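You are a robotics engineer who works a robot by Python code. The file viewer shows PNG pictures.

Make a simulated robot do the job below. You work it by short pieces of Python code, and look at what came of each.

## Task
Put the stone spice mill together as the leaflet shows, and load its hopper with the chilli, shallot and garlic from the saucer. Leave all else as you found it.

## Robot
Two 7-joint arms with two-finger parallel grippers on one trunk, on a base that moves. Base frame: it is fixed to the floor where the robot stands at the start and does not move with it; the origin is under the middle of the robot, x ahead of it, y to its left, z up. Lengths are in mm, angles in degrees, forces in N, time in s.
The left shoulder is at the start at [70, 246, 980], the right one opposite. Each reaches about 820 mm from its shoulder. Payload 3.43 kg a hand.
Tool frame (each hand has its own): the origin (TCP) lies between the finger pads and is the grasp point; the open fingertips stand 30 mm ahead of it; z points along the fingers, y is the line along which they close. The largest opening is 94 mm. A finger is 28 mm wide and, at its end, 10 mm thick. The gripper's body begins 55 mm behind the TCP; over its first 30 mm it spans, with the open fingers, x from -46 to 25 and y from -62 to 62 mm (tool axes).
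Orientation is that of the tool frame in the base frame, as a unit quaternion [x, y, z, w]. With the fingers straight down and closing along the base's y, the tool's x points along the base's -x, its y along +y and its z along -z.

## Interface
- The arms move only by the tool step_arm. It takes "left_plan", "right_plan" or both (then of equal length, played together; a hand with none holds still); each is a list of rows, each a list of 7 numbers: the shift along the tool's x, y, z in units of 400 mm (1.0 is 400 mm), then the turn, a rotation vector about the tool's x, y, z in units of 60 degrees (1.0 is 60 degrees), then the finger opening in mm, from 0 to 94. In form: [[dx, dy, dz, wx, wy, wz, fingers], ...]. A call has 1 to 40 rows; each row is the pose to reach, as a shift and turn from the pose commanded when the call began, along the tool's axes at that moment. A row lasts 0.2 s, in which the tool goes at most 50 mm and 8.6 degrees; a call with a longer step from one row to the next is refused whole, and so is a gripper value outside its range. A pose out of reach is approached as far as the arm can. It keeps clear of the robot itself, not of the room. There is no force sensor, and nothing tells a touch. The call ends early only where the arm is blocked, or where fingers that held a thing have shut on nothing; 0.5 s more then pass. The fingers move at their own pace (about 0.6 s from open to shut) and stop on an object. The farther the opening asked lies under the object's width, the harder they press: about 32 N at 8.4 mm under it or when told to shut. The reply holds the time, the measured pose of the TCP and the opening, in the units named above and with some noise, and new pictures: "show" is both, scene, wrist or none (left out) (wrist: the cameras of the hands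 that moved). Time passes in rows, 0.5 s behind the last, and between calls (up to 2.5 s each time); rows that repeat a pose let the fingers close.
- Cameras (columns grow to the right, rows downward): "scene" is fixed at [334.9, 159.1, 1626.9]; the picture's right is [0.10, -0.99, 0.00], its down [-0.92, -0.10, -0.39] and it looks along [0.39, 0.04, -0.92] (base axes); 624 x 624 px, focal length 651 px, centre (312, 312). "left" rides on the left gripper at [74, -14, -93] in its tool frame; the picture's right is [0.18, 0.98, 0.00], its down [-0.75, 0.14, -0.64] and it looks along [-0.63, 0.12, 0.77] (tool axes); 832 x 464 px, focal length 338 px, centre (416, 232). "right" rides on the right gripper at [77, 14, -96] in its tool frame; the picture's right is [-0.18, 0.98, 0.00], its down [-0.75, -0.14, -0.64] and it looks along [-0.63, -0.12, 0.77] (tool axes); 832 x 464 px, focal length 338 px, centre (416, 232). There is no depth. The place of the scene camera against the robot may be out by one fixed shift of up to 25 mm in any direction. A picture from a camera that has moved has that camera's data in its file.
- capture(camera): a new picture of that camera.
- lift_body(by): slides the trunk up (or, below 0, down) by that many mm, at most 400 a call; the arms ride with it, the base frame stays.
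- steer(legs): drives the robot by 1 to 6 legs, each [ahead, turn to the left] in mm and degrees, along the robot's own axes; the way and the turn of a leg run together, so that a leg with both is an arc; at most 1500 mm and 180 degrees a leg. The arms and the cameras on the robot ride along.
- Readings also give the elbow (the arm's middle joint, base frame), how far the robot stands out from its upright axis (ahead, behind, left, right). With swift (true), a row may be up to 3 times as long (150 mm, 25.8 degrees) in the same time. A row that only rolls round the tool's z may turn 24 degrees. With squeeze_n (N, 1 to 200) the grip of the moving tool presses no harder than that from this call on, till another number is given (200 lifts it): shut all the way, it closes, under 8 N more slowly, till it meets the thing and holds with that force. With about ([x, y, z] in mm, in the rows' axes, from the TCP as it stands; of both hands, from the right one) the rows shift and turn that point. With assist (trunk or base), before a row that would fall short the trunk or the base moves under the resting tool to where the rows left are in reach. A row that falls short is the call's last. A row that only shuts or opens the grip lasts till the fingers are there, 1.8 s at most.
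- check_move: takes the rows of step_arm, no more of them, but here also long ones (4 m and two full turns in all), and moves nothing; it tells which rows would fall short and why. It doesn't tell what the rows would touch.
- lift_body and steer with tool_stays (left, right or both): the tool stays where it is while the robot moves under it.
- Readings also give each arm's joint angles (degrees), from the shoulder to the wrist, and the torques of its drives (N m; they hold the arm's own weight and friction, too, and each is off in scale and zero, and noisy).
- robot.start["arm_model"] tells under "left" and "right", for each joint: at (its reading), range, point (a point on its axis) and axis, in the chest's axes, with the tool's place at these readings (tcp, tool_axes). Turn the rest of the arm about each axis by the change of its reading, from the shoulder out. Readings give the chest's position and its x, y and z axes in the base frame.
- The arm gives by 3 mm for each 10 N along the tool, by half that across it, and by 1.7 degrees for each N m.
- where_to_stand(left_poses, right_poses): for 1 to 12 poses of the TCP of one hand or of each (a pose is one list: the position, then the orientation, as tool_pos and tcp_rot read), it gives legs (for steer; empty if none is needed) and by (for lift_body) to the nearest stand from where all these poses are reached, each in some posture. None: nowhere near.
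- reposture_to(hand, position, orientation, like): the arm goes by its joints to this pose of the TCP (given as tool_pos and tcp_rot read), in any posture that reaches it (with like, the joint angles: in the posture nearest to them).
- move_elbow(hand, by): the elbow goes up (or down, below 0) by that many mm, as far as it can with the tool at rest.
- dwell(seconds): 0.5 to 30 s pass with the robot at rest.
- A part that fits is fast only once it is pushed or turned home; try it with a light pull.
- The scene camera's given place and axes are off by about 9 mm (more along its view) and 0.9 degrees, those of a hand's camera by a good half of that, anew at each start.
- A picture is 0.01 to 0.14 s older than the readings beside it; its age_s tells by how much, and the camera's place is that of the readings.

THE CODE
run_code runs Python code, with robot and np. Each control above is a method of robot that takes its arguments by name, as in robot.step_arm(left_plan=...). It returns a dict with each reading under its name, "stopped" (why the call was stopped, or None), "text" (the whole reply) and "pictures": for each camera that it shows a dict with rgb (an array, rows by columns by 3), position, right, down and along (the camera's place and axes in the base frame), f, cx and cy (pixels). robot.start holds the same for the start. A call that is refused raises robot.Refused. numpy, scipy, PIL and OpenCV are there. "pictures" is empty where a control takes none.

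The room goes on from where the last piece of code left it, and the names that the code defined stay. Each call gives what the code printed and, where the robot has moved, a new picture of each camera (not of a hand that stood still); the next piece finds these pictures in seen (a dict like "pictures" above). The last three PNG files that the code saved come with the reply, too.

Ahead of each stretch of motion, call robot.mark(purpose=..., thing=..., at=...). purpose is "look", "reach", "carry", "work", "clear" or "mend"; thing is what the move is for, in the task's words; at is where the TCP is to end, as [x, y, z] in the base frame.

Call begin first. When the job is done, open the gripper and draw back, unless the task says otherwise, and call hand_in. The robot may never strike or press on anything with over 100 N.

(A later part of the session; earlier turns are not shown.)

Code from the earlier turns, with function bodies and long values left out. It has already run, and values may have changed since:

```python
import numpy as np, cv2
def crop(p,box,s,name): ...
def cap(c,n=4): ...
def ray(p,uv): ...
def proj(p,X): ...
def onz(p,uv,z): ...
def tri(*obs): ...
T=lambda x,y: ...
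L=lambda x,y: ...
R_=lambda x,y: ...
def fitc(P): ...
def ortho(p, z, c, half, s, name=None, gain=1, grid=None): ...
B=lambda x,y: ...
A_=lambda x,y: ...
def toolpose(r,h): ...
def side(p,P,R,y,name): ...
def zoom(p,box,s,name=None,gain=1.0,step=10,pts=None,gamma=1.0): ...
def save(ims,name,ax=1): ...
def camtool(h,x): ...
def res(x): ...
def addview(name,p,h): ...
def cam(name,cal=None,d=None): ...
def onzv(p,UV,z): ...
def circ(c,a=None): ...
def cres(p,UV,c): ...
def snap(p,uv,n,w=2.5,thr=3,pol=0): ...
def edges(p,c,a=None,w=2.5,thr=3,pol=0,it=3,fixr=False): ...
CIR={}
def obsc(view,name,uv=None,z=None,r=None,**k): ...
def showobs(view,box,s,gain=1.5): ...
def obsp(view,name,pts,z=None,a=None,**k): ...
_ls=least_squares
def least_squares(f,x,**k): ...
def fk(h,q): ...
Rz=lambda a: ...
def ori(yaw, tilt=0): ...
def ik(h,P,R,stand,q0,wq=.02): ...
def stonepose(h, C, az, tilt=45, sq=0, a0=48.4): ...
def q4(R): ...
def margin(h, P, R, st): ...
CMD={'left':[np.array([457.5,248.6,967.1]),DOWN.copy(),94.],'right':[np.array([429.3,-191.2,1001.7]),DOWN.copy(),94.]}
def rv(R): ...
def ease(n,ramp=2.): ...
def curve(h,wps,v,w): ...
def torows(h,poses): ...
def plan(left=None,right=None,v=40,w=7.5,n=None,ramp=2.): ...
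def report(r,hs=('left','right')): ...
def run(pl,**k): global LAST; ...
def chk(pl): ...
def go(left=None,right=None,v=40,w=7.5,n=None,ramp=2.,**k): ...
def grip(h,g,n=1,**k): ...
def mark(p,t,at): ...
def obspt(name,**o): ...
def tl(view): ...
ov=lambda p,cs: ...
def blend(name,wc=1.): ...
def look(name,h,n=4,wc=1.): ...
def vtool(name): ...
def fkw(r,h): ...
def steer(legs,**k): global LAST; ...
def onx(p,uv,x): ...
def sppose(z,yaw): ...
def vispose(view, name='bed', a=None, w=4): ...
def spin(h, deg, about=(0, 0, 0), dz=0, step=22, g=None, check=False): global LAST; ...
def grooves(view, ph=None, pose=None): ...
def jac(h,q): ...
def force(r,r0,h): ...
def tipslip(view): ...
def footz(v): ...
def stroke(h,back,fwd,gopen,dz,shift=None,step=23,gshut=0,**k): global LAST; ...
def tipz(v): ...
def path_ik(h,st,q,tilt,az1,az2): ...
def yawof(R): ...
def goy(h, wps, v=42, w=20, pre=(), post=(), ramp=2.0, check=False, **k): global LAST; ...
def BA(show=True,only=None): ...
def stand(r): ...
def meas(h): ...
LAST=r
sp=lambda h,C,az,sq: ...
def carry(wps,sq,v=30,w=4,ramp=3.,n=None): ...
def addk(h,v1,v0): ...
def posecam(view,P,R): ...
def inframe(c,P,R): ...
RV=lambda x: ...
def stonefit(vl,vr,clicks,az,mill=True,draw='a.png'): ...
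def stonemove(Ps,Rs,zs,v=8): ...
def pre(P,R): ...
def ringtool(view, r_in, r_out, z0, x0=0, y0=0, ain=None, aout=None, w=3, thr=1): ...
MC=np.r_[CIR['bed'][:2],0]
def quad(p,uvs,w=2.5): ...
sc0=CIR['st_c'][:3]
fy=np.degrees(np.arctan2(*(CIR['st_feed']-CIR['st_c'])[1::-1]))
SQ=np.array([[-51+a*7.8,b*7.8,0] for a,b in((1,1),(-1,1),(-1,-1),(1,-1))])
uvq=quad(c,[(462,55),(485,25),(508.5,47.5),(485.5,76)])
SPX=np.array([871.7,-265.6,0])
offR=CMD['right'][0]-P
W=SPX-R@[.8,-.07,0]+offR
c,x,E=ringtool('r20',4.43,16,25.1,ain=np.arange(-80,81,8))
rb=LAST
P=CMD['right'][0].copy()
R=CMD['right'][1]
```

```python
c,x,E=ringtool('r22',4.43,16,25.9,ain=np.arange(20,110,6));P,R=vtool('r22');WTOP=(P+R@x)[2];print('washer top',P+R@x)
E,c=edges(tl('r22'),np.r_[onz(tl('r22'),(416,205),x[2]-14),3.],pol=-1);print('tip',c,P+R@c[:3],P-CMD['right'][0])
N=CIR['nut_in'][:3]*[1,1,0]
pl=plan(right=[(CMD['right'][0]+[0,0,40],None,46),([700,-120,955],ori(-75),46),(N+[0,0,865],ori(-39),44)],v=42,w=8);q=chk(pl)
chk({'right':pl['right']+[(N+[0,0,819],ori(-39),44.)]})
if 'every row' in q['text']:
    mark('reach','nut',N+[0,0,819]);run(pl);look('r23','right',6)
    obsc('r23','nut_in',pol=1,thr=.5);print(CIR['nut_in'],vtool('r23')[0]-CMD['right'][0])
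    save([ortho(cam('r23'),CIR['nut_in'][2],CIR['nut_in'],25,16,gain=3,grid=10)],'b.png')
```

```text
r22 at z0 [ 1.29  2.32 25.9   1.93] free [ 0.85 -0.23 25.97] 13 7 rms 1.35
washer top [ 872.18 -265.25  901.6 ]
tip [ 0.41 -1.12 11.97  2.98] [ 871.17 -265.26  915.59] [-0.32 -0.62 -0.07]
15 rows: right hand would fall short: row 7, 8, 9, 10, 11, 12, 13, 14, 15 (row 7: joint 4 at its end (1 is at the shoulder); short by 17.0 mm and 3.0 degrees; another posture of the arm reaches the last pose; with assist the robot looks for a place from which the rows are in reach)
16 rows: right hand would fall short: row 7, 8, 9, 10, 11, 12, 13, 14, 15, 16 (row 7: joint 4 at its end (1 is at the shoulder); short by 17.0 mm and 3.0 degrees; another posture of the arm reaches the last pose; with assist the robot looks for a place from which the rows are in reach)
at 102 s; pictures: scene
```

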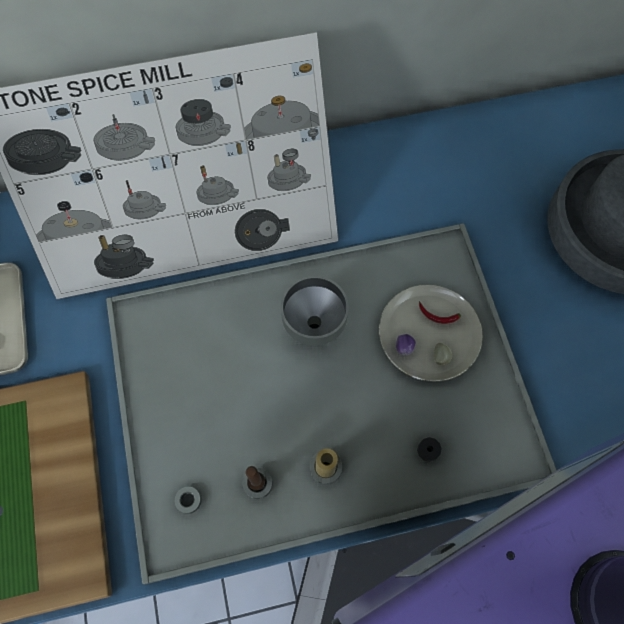

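```python
pl=plan(right=[(CMD['right'][0]+[0,0,40],None,46),([770,-90,965],ori(-85),46),([640,0,915],ori(-60),46),(N+[0,0,865],ori(-39),44)],v=42,w=8)
q=chk({'right':pl['right']+[(N+[0,0,819],ori(-39),44.)]})
if 'every row' in q['text']:
    mark('reach','nut',N+[0,0,819]);run(pl);look('r23','right',6)
    obsc('r23','nut_in',pol=1,thr=.5);print(CIR['nut_in'],vtool('r23')[0]-CMD['right'][0])
    save([ortho(cam('r23'),CIR['nut_in'][2],CIR['nut_in'],25,16,gain=3,grid=10)],'b.png')
```

```text
17 rows: every row is in reach
t 105.7 stopped None base [302.4, -85.1, 35.6] chest [301.4, -85.8, 1110.8]
  right [509.6  10.  864.3] err [-1.42  0.28 -0.7 ] rot [ 0.36 -0.37 -0.26] gap 45.4 
    q [98.8, 25.5, 71.8, 142.6, 56.6, 89.6, -14.7] tau [8.93, -0.17, 5.77, 0.79, 0.02, -0.09, 0.16]
r23 nut_in 45 [511.79   9.6  802.76   4.19] rms 0.14
[511.02   9.72 802.76   4.07] [-0.6   0.01 -0.71]
at 106 s; pictures: scene, right, b.png
```

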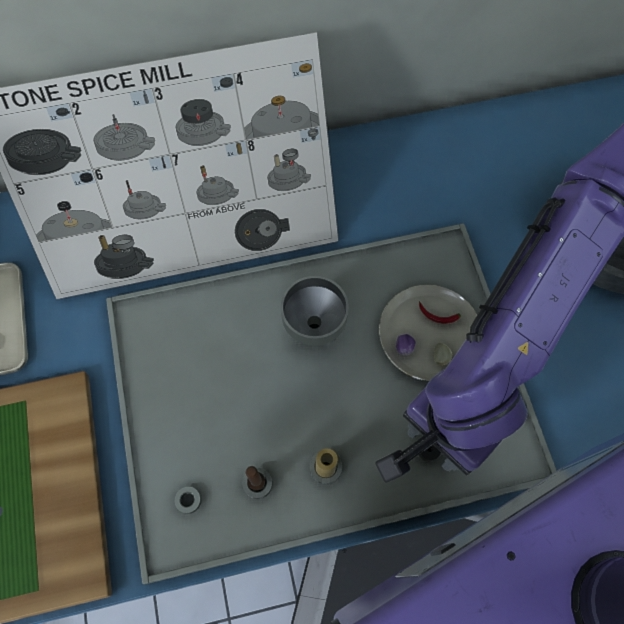

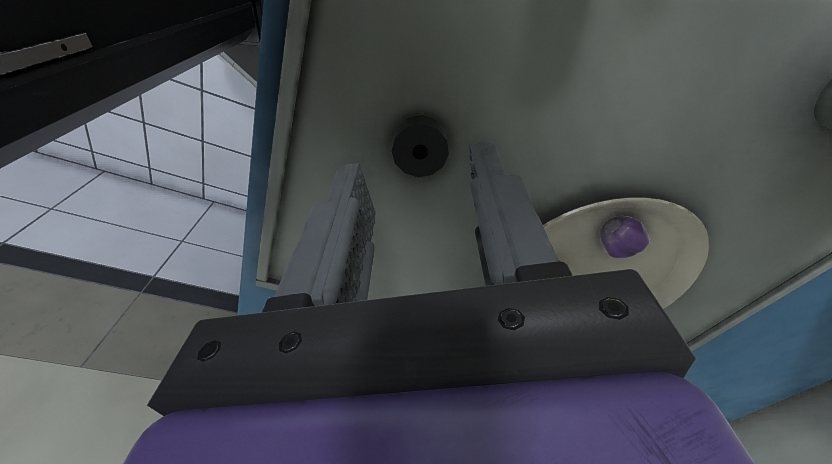

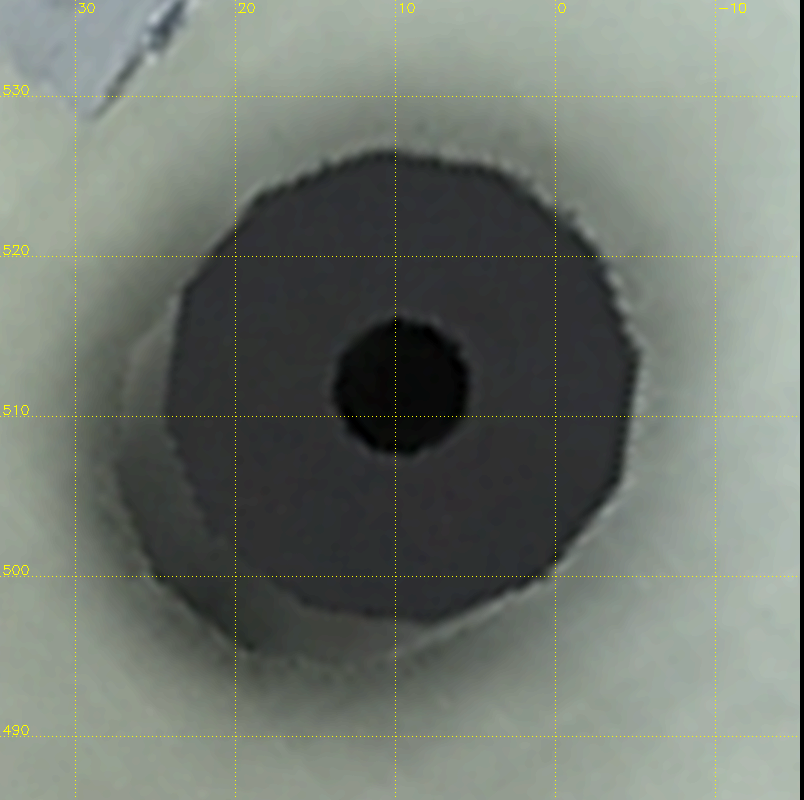

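```python
go(right=[([512.5,9.5,820.3],ori(-38.6),42)],v=20)
grip('right',0);look('r24','right',6)
def nuttool(view,z0=16.7,x0=.5,y0=0):
    T_=tl(view);Ei,c=edges(T_,[x0,y0,z0,4.13],w=3,thr=.3,pol=1);print(view,'nut hole',c,len(Ei));return c,Ei
c,E=nuttool('r24');print(vtool('r24')[0])
if 25<LAST['right_finger_gap']<31:
    mark('carry','nut',MC+[0,0,934])
    pl=plan(right=[(N+[8,3,860],ori(-38),0),([640,0,925],ori(-32),0),([770,-90,985],ori(-26),0),([871.8,-265.2,985],ori(-18),0)],v=42,w=8);q=chk(pl)
    if 'every row' in q['text']:
        run(pl);look('r25','right',8);c,E=nuttool('r25')
        save([zoom(cam('r25'),(320,60,540,240),6,gain=2.2,step=20,pts=[E]+ov(cam('r25'),[[871.4,-265.3,915.6,3]]))],'a.png')
```

```text
t 107.1 stopped None base [302.5, -85.1, 35.6] chest [301.4, -85.8, 1110.8]
  right [511.4   8.1 818.9] err [-1.1 -1.4 -1.4] rot [ 0.03 -0.25 -0.04] gap 43.1 
    q [94.8, 23.7, 64.7, 140.1, 49.5, 85.4, -12.5] tau [9.09, -0.53, 5.75, 1.44, 0.01, -0.1, 0.12]
t 107.6 stopped None base [302.5, -85.1, 35.6] chest [301.4, -85.8, 1110.8]
  right [511.3   8.3 818.7] err [-1.2 -1.2 -1.6] rot [ 0.03 -0.25 -0.04] gap 28.1 
    q [94.8, 23.7, 64.7, 140.0, 49.5, 85.4, -12.5] tau [9.41, -0.29, 6.02, 1.48, 0.08, -0.03, 0.08]
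r24 nut hole [ 0.68 -0.07 16.7   4.26] 45
[512.09   8.86 819.43]
16 rows: every row is in reach
t 111.3 stopped None base [302.5, -85.1, 35.6] chest [301.9, -85.0, 1109.2]
  right [ 871.5 -267.   984.4] err [-0.3 -1.8 -0.6] rot [ 0.34 -0.05 -0.06] gap 28.1 
    q [126.9, 104.5, 69.3, 117.8, 37.9, 136.8, -163.0] tau [4.42, -7.41, 8.13, 0.04, 0.06, 0.08, 0.04]
r25 nut hole [ 0.44 -0.09 16.7   4.23] 45
at 111 s; pictures: scene, right, a.png
```

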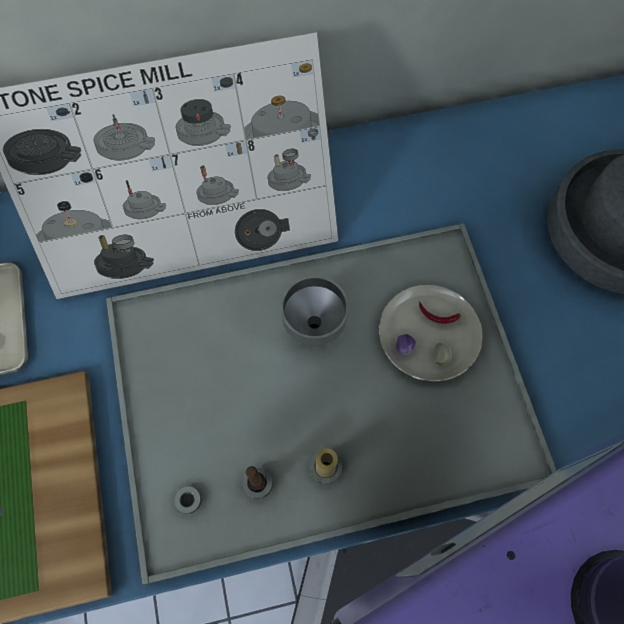

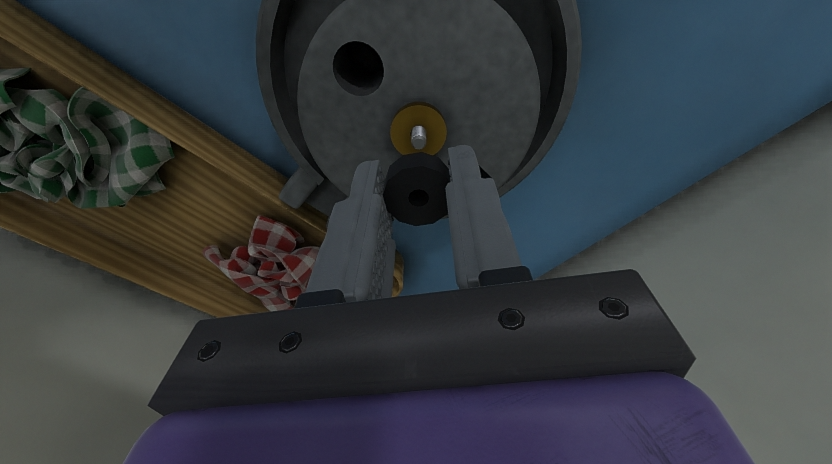

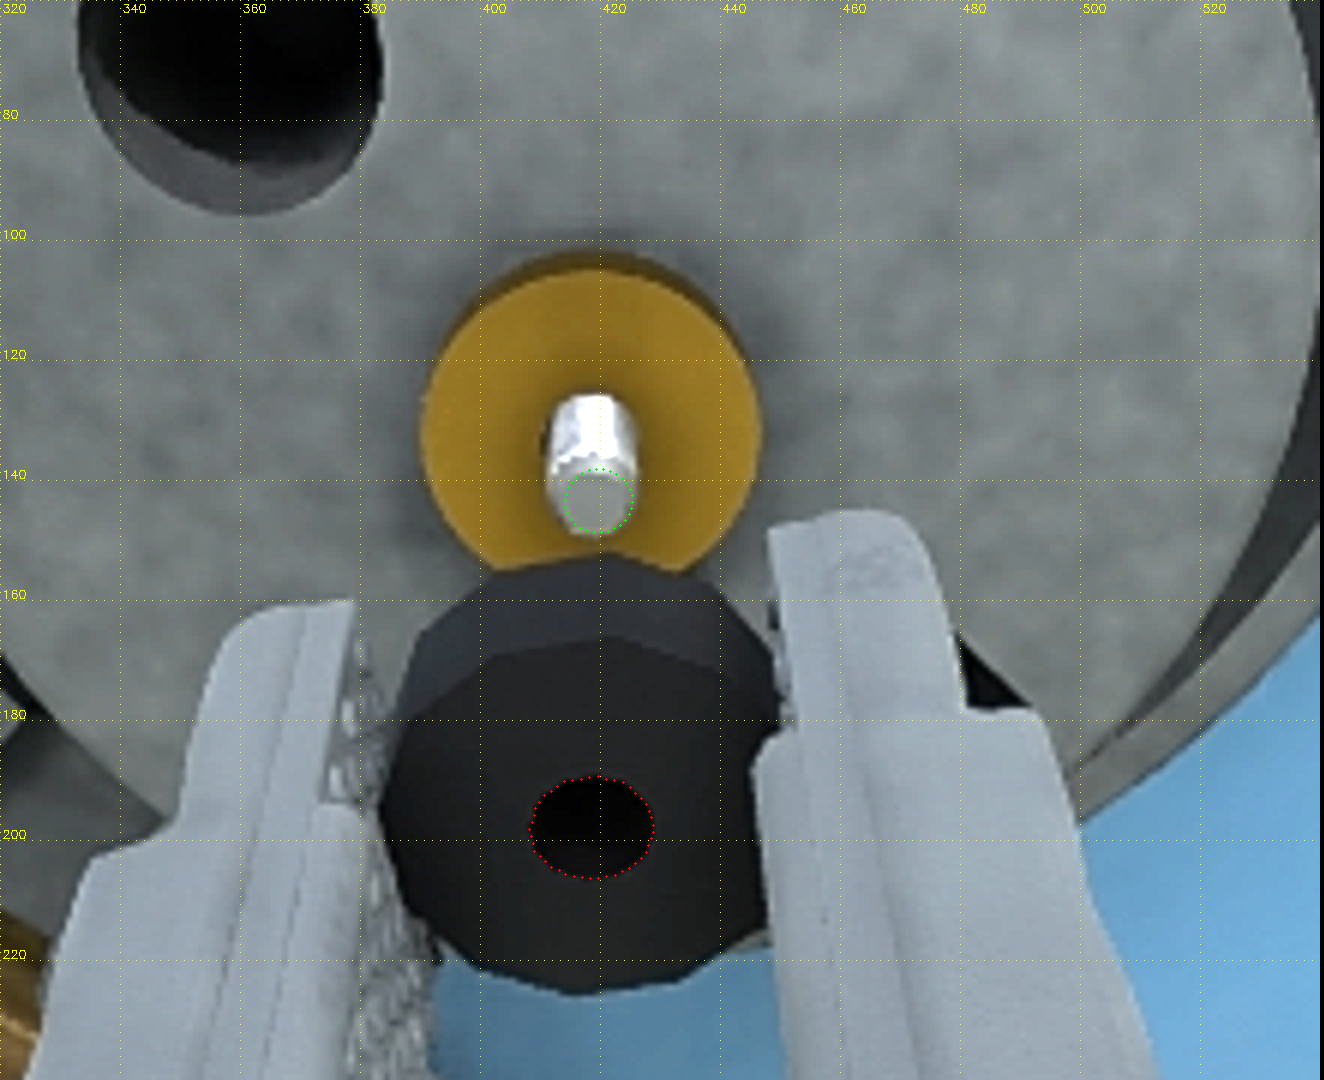

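```python
c=cam('r25');P,R=vtool('r25')
E,ct=edges(c,[871.5,-265.6,915.6,3.],a=-18+np.arange(-60,61,8),pol=0,w=1.5,fixr=True);X=onz(c,(418.7,143.6),915.6);print(ct,X,P-CMD['right'][0])
print('washer',edges(c,[872,-265.5,901.6,16],a=-18+np.arange(60,301,6),w=2)[1])
print('nut edge',onx(tl('r25'),(421,166),15.4),onx(tl('r25'),(421,152),15.4))
SPX=np.r_[X[:2],0];offR=CMD['right'][0]-P;W=SPX-R@[.55,-.08,0]+offR;rb=LAST
go(right=[(W+[0,0,955],None,0),(W+[0,0,937],None,0)],v=9,ramp=2.5)
print(force(LAST,rb,'right'));look('r26','right',6,wc=0);c,E=nuttool('r26')
save([zoom(cam(v),(340,110,500,260),5,gain=2.2,step=20) for v in('r25','r26')],'a.png')
```

```text
[ 871.52 -265.89  915.6     3.  ] [ 871.14 -265.83  915.6 ] [-0.24 -0.97 -0.55]
washer [ 871.54 -266.13  901.6    16.01]
nut edge [15.4   3.56 15.91] [15.4   3.62 27.75]
t 113.2 stopped None base [302.5, -85.1, 35.6] chest [301.4, -84.6, 1109.2]
  right [ 872.4 -266.3  938.3] err [ 0.47 -1.34  0.75] rot [ 0.23 -0.04  0.05] gap 28.1 
    q [127.2, 107.0, 61.9, 118.8, 40.0, 126.9, -157.4] tau [4.31, -6.77, 8.14, -0.31, -0.35, 0.0, 0.07]
[-0.03 -2.39  0.14]
r26 nut hole [ 0.52 -0.11 16.7   4.19] 40
at 113 s; pictures: scene, right, a.png
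```

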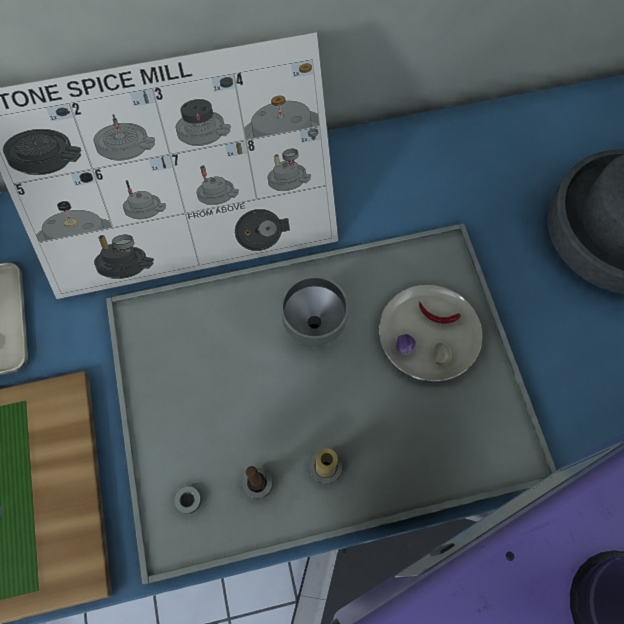

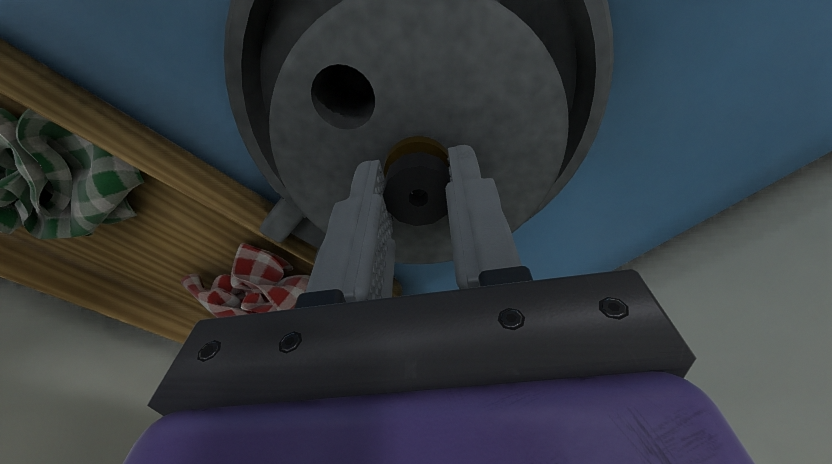

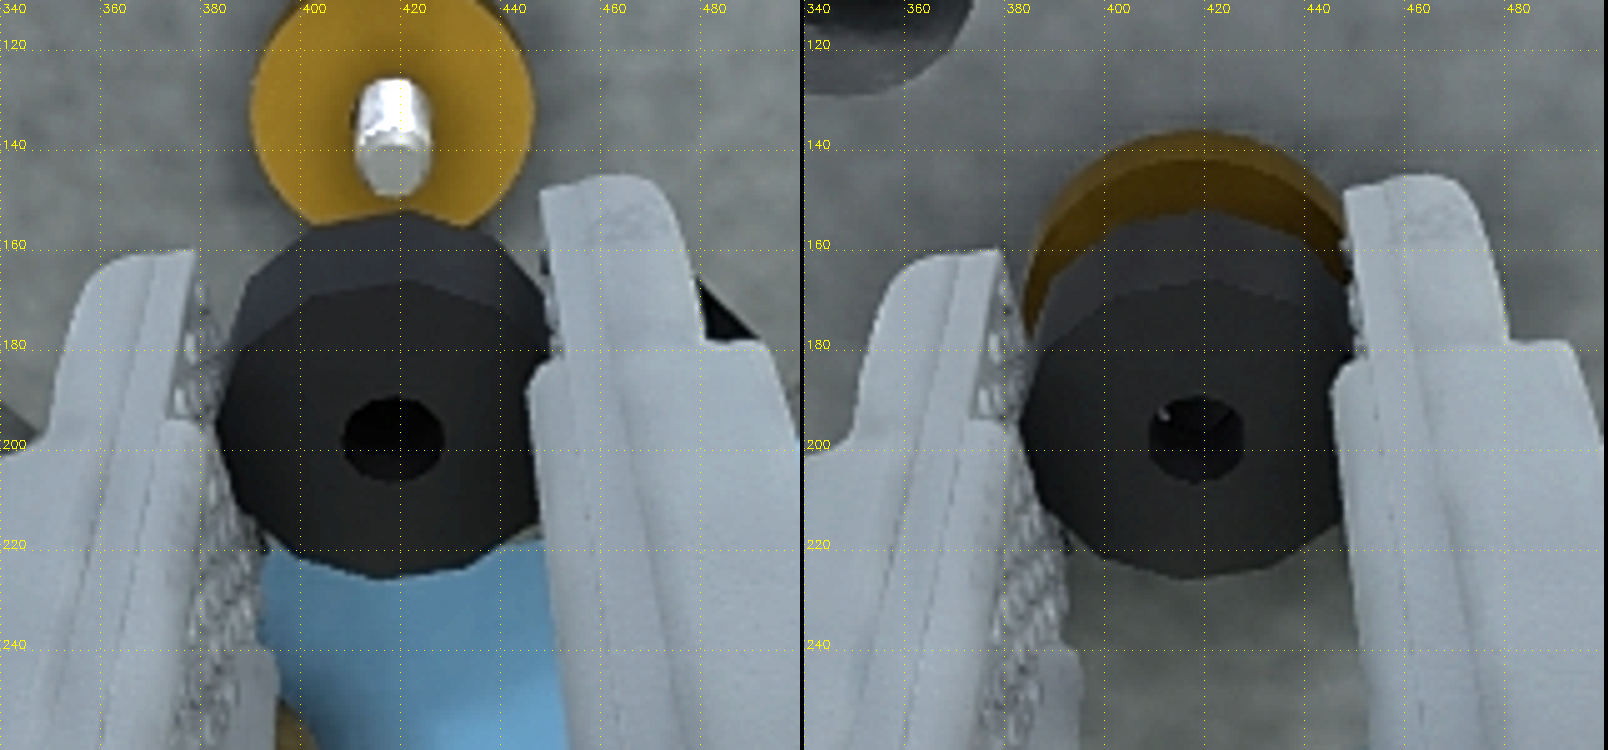

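```python
def stonez(view):
    # stone top centre in the tool frame, from its outline and the mill's rim
    T_=tl(view);P,R=vtool(view);x=R.T@(np.array([871.3,-265.5,894])-P)
    for it in range(2):
        E,c=edges(T_,np.r_[x[:2],x[2]+1.5,69.15],a=np.r_[np.arange(40,125,2.5),np.arange(-125,-35,2.5)],w=3,thr=.3)
        q=_ls(lambda y:cres(T_,E,np.r_[y[:2],y[2]+1.5,69.15]),x,loss='cauchy',f_scale=.3);x=q.x
    return x,len(E)
def nutz(view):
    s,n=stonez(view);T_=tl(view);z=s[2]-27
    E,c=edges(T_,[s[0],s[1],z,4.2],w=5,thr=.3,pol=1)
    o=T_['position'];d=c[:3]-o;X=o+d*(s[0]-o[0])/d[0]
    print(view,'stone',s,n,'nut top',X,'over stone %.2f'%(s[2]-X[2]))
nutz('r26')
go(right=[(CMD['right'][0]+[0,0,-3],None,0)],n=2);print(force(LAST,rb,'right'));look('r27','right',6,wc=0);nutz('r27')
spin('right',320,check=True)
stroke('right',0,320,40,-.3);look('r28','right',6,wc=0);nutz('r28')
save([zoom(cam(v),(340,110,500,260),5,gain=2.2,step=20) for v in('r27','r28')],'a.png')
```

```text
r26 stone [ 2.07  0.09 44.63] 64 nut top [ 2.07  0.18 14.34] over stone 30.29
t 113.9 stopped None base [302.5, -85.1, 35.6] chest [299.8, -84.7, 1109.4]
  right [ 872.3 -266.3  938.3] err [ 0.37 -1.34  3.75] rot [ 0.21 -0.15  0.05] gap 28.1 
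    q [127.2, 107.0, 61.9, 118.8, 40.0, 126.7, -157.3] tau [1.71, -6.45, 4.79, 0.11, -0.02, 0.15, 0.11]
[  0.22   1.79 -10.13]
r27 stone [ 2.06  0.07 44.6 ] 65 nut top [ 2.06  0.2  14.33] over stone 30.26
every row is in reach
t 117.4 stopped None base [302.5, -85.1, 35.6] chest [300.2, -85.7, 1109.8]
  right [ 870.3 -266.5  936.4] err [-1.63 -1.54  2.15] rot [-0.   -0.58 -0.1 ] gap 28.1 
    q [151.7, 113.8, 43.5, 119.3, 20.3, 143.4, 149.9] tau [3.25, -8.31, 4.66, 1.82, 0.61, 0.63, 0.13]
  elbow [640.0, -484.0, 1013.6]
r28 stone [ 1.91  0.78 43.38] 62 nut top [ 1.91  0.14 14.31] over stone 29.07
at 117 s; pictures: scene, right, a.png
```

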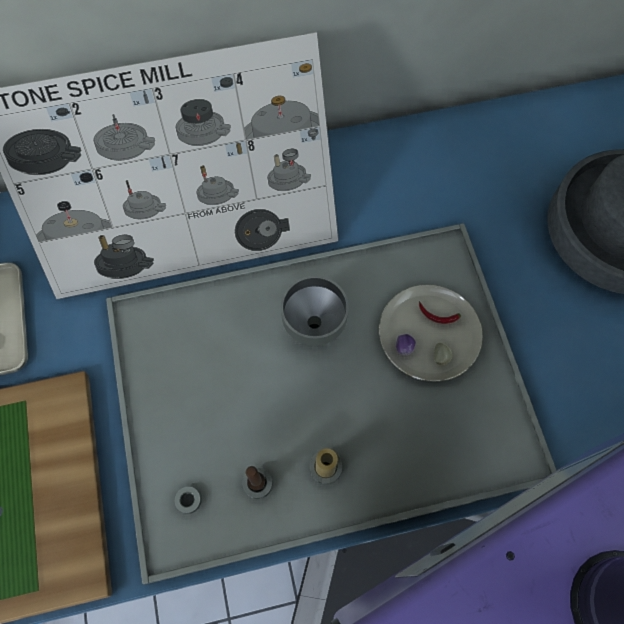

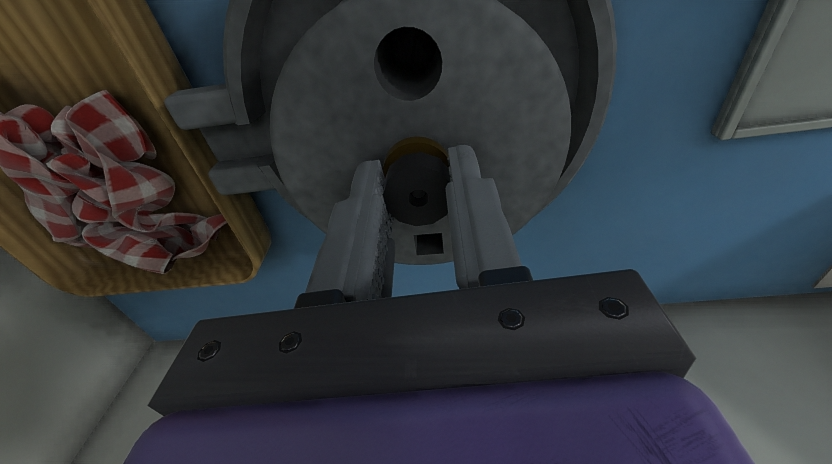

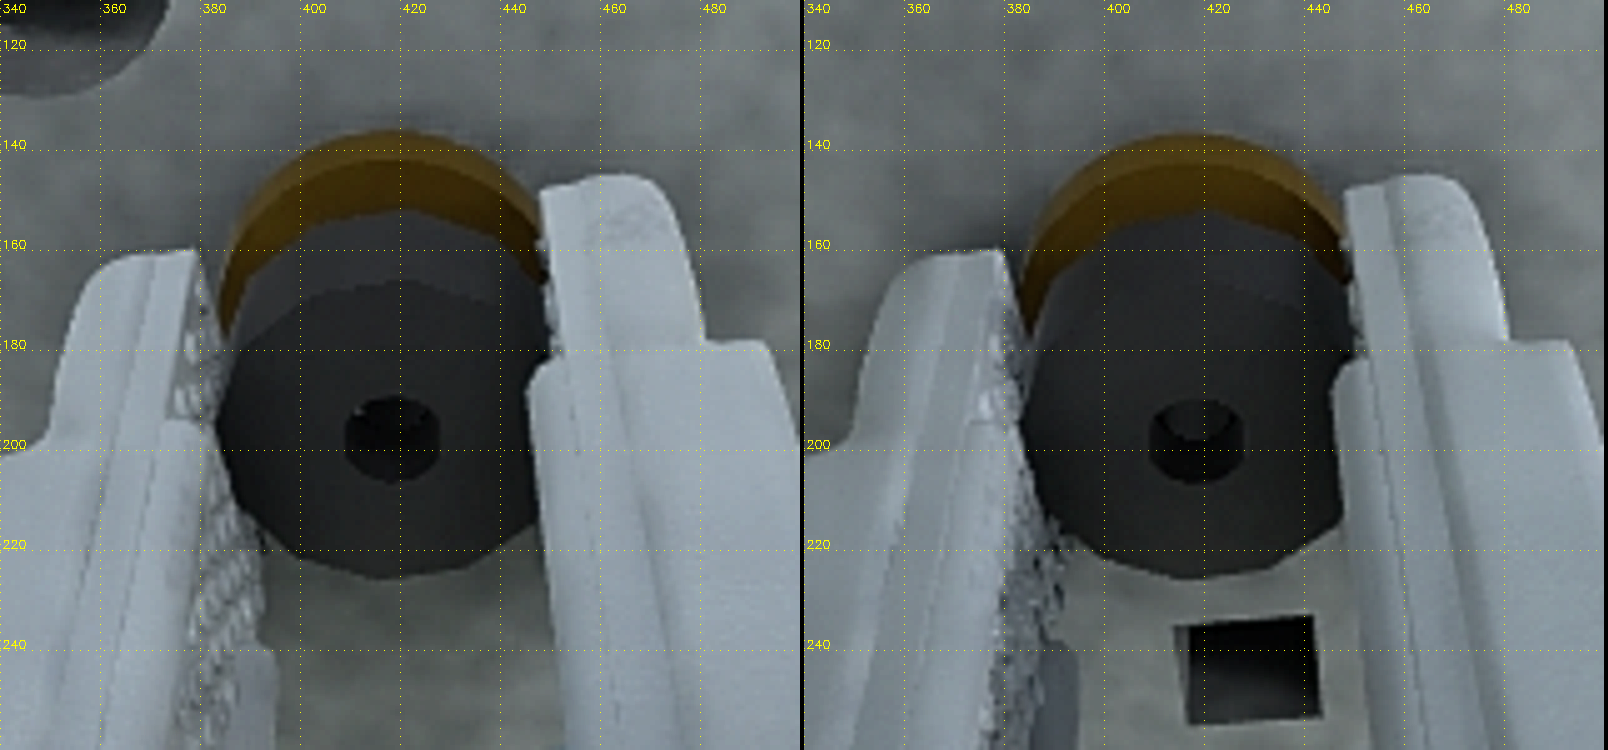

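```python
spin('right',-330,check=True)
mark('work','nut',MC+[0,0,933])
for i in range(3):
    stroke('right',330,330,40,-1.15,shift=[-.4,-.4,2.7] if i==0 else None)
    look('r29_%d'%i,'right',6,wc=0);nutz('r29_%d'%i)
    if abs(LAST['right_joint torques'][6]-.1)>.25:break
save([zoom(cam(v),(340,110,500,260),5,gain=2.2,step=20) for v in('r28','r29_%d'%i)],'a.png')
```

```text
every row is in reach
t 125.7 stopped None base [302.5, -85.1, 35.6] chest [301.0, -86.2, 1110.2]
  right [ 870.6 -266.9  935.3] err [-0.93 -1.54 -0.5 ] rot [ 0.11  0.02 -0.32] gap 28.1 
    q [151.4, 113.9, 43.5, 119.2, 20.7, 143.2, 150.2] tau [5.39, -9.97, 7.38, 1.19, -0.34, 0.0, 0.12]
  elbow [640.1, -483.3, 1016.5]
r29_0 stone [ 0.95  0.73 41.69] 59 nut top [ 0.95  0.08 13.11] over stone 28.58
t 133.9 stopped None base [302.5, -85.1, 35.6] chest [300.7, -86.2, 1110.0]
  right [ 870.1 -267.1  934.9] err [-1.43 -1.74  0.25] rot [ 0.2   0.16 -0.32] gap 28.1 
    q [149.4, 113.2, 44.8, 119.2, 22.9, 141.3, 151.8] tau [4.32, -8.95, 6.54, 1.14, -0.34, 0.04, 0.17]
  elbow [636.9, -483.0, 1016.4]
r29_1 stone [ 0.37  0.68 41.27] 56 nut top [ 0.37  0.12 13.86] over stone 27.41
t 142.1 stopped None base [302.4, -85.1, 35.6] chest [301.1, -85.9, 1109.2]
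  right [ 870.1 -266.8  933.5] err [-1.43 -1.44 -0.  ] rot [-0.02  0.11 -0.21] gap 28.1 
    q [149.1, 113.0, 44.7, 119.1, 23.3, 140.8, 152.1] tau [5.73, -10.2, 8.15, 0.59, -0.75, -0.45, 0.12]
  elbow [637.3, -484.4, 1018.4]
r29_2 stone [ 0.04  0.77 39.66] 59 nut top [ 0.04  0.13 14.49] over stone 25.17
at 142 s; pictures: scene, right, a.png
```

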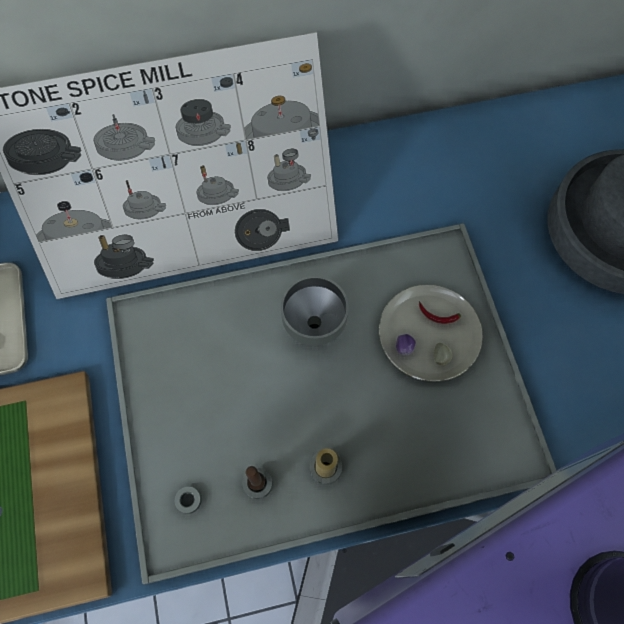

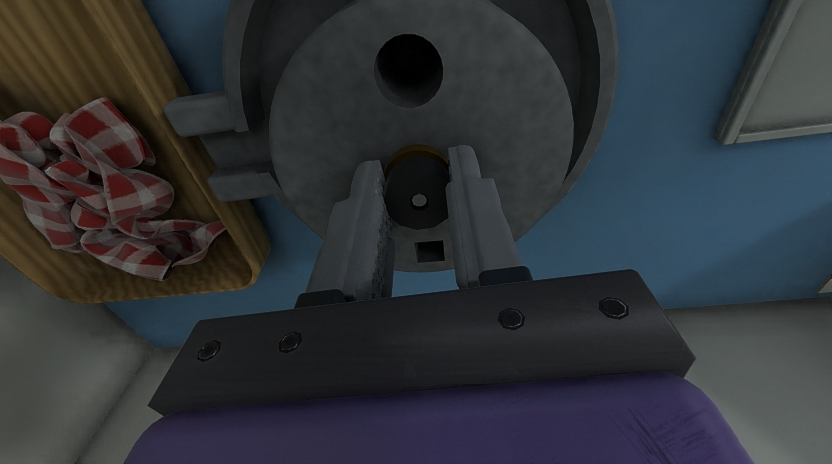

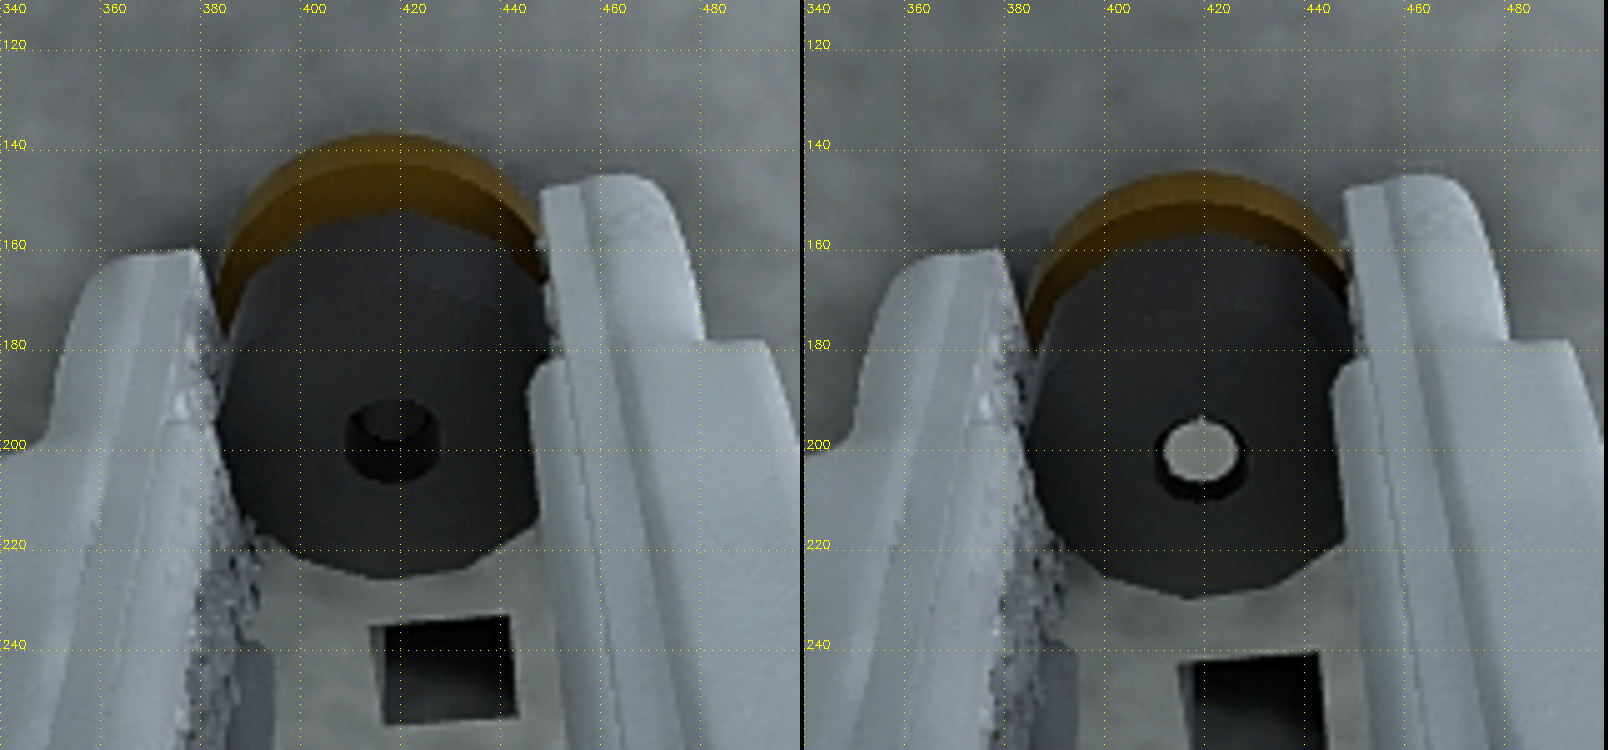

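```python
stroke('right',330,150,40,-.5,shift=[0,0,.6],step=20)
look('r30','right',6,wc=0);nutz('r30')
save([zoom(cam(v),(360,130,480,250),6.5,gain=2.4,step=20) for v in('r29_2','r30')],'a.png')
```

```text
t 149.3 stopped None base [302.4, -85.1, 35.6] chest [302.5, -85.4, 1110.2]
  right [ 870.  -266.3  933.5] err [-1.53 -0.94 -0.1 ] rot [0.11 0.02 0.37] gap 28.1 
    q [120.1, 106.3, 66.8, 119.2, 43.2, 122.9, -14.9] tau [4.74, -4.64, 7.75, -0.45, -0.45, 0.24, 0.36]
  elbow [634.1, -498.8, 1070.6]
r30 stone [ 0.25 -0.62 39.55] 62 nut top [ 0.25 -0.06 16.51] over stone 23.04
at 149 s; pictures: scene, right, a.png
```

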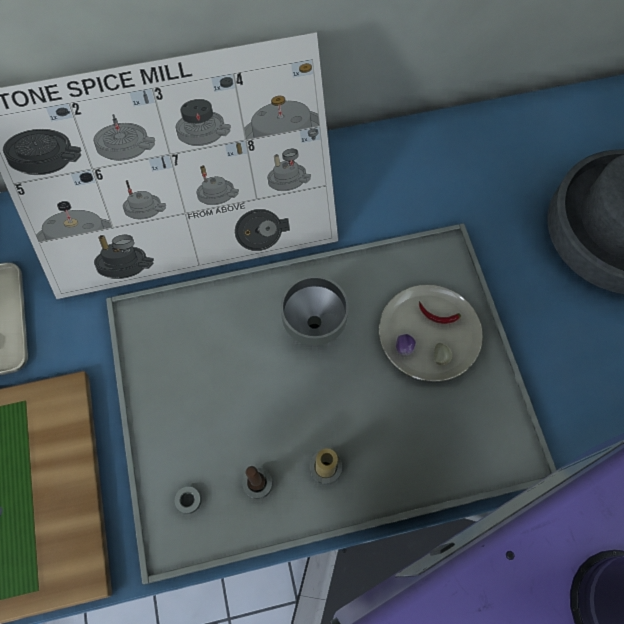

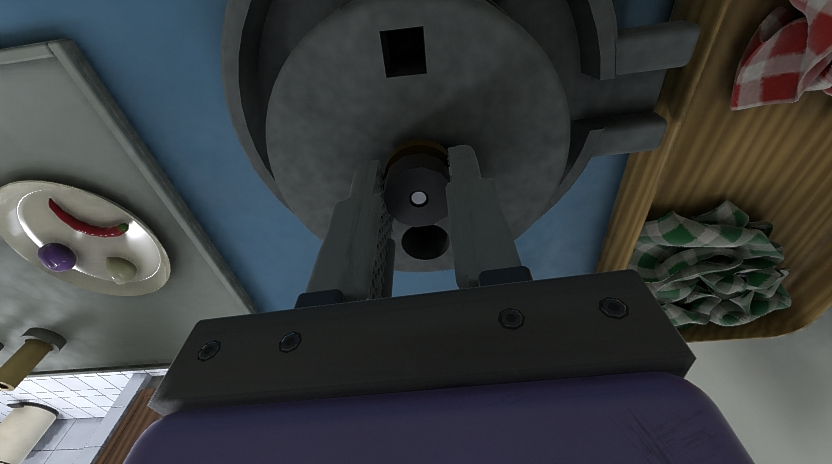

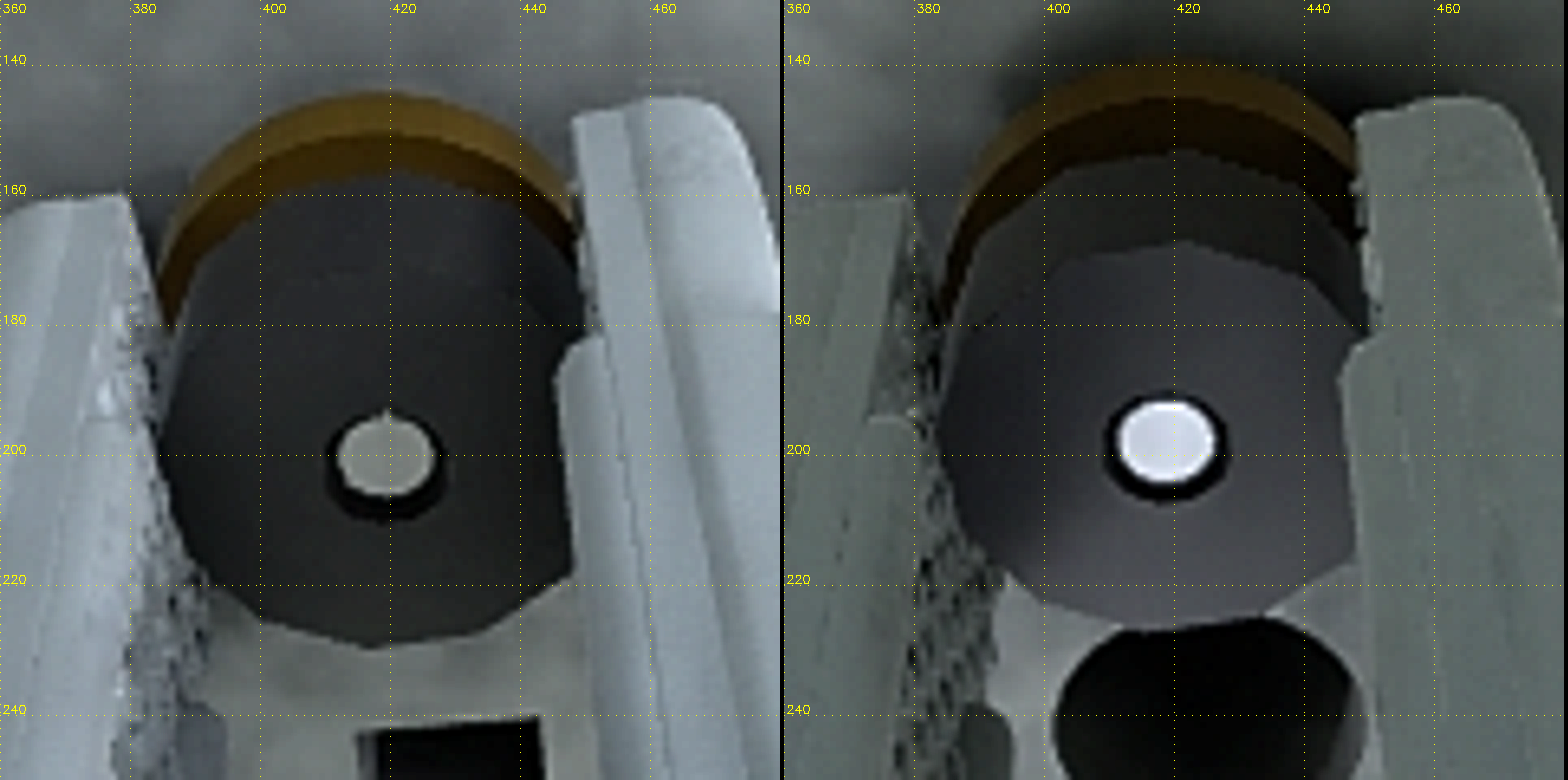

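```python
stroke('right',0,18,40,0,step=7)
look('r31','right',6,wc=0);nutz('r31')
save([zoom(cam(v),(360,130,480,250),6.5,gain=2.4,step=20) for v in('r30','r31')],'a.png')
```

```text
t 151.2 stopped None base [302.4, -85.1, 35.6] chest [301.8, -86.3, 1111.1]
  right [ 869.8 -266.2  933.5] err [-1.73 -0.84 -0.1 ] rot [ 0.12 -0.11  0.36] gap 28.2 
    q [122.6, 106.6, 64.8, 119.3, 42.0, 124.0, 2.5] tau [6.55, -6.91, 10.02, 0.56, -0.2, -0.01, 0.47]
  elbow [634.6, -499.0, 1069.2]
r31 stone [ 0.39 -0.32 39.56] 62 nut top [ 0.39 -0.1  16.72] over stone 22.84
at 151 s; pictures: scene, right, a.png
```

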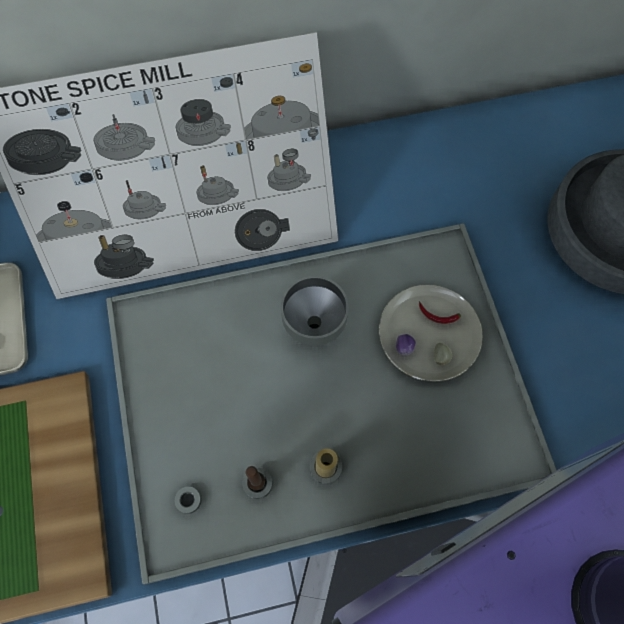

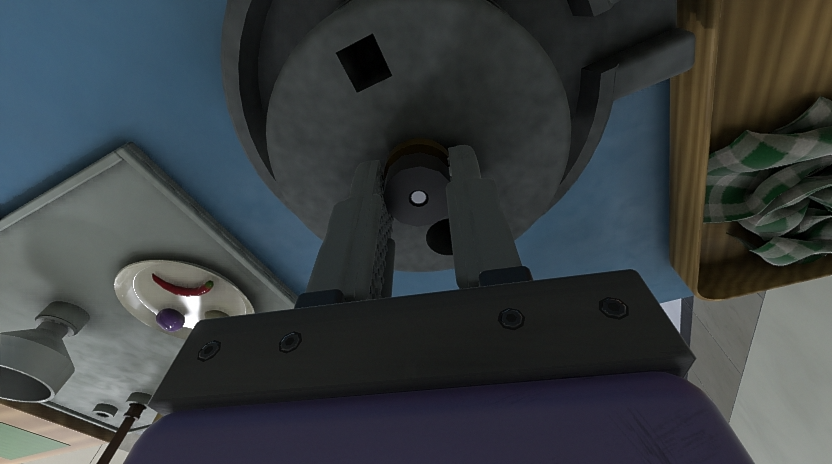

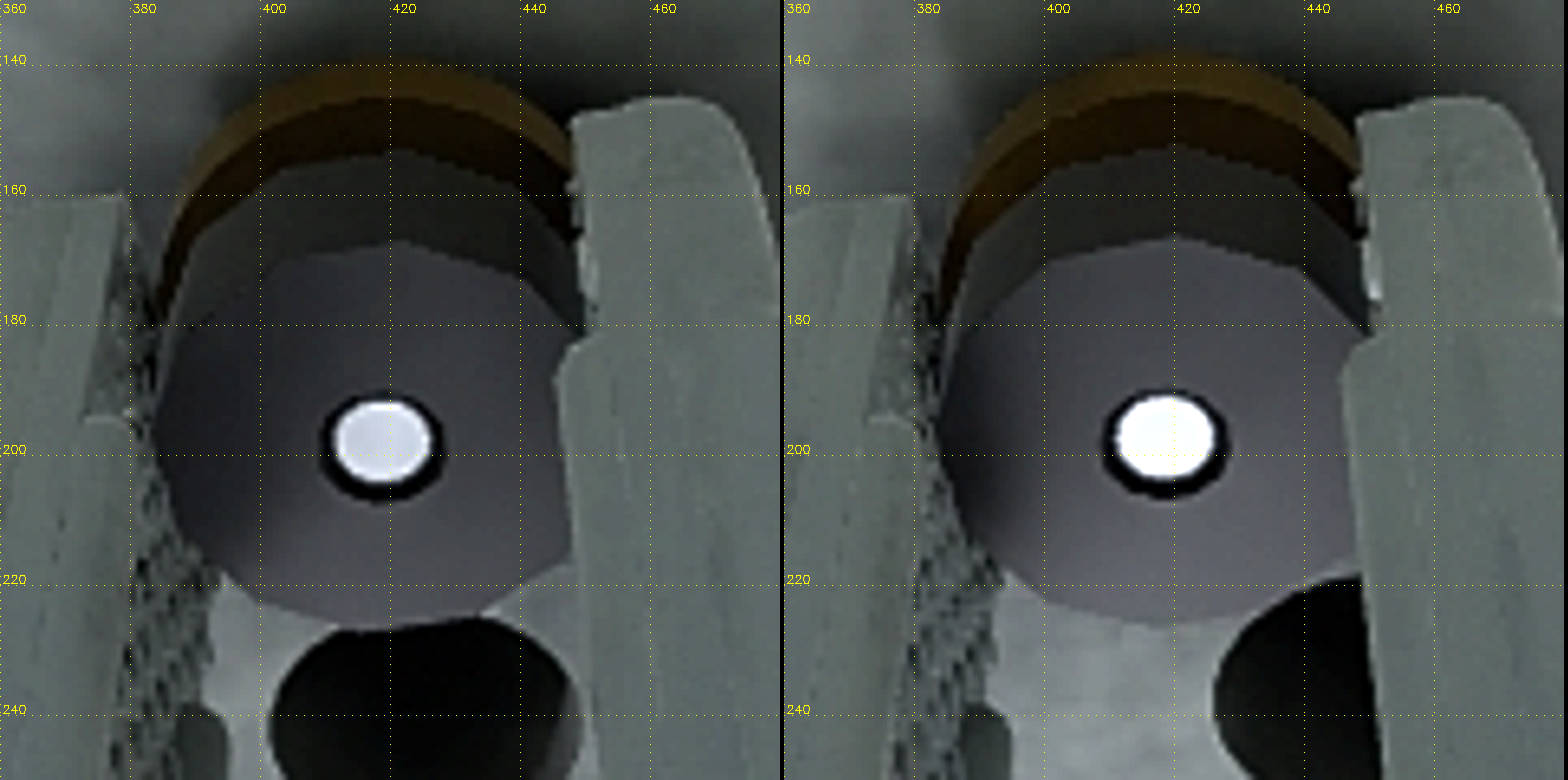

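```python
stroke('right',0,16,40,0,step=6)
look('r32','right',6,wc=0);nutz('r32')
def sqhole(view,cen=None,yaw0=None):
    c=cam(view);P,R=vtool(view);s,_=stonez(view);C=P+R@s;ci=inframe(c,C,Rz(yaw0))
    X=onzv(c,quad(ci,proj(ci,SQ),w=4),C[2]);m=X.mean(0);print(view,'stone',C,'sq',m,'az %.1f r %.2f'%(np.degrees(np.arctan2(*(m-C)[1::-1])),np.linalg.norm(m-C)));return C,X
for v in('r19','r22','r30','r31','r32'):sqhole(v,yaw0=197)
save([zoom(cam(v),(360,130,480,250),6.5,gain=2.4,step=20) for v in('r31','r32')],'a.png')
```

```text
t 152.5 stopped None base [302.5, -85.1, 35.6] chest [301.9, -86.2, 1111.1]
  right [ 870.  -266.1  933.8] err [-1.53 -0.74  0.2 ] rot [ 0.11 -0.01  0.41] gap 28.6 
    q [124.9, 106.9, 63.0, 119.3, 41.0, 125.0, 17.8] tau [5.57, -7.44, 8.6, 0.28, 0.06, 0.23, 0.42]
  elbow [637.0, -500.5, 1065.8]
r32 stone [ 0.07 -0.16 39.79] 60 nut top [ 0.07 -0.07 15.53] over stone 24.26
r19 stone [ 871.79 -264.57  894.34] sq [ 919.95 -249.66  894.34] az 17.2 r 50.41
r22 stone [ 871.13 -263.86  894.12] sq [ 919.28 -249.11  894.12] az 17.0 r 50.36
r30 stone [ 869.75 -265.38  894.25] sq [ 917.64 -250.09  894.25] az 17.7 r 50.27
r31 stone [ 870.33 -265.77  894.34] sq [ 918.14 -250.21  894.34] az 18.0 r 50.28
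r32 stone [ 870.51 -265.26  894.19] sq [ 918.42 -249.54  894.19] az 18.2 r 50.43
at 153 s; pictures: scene, right, a.png
```

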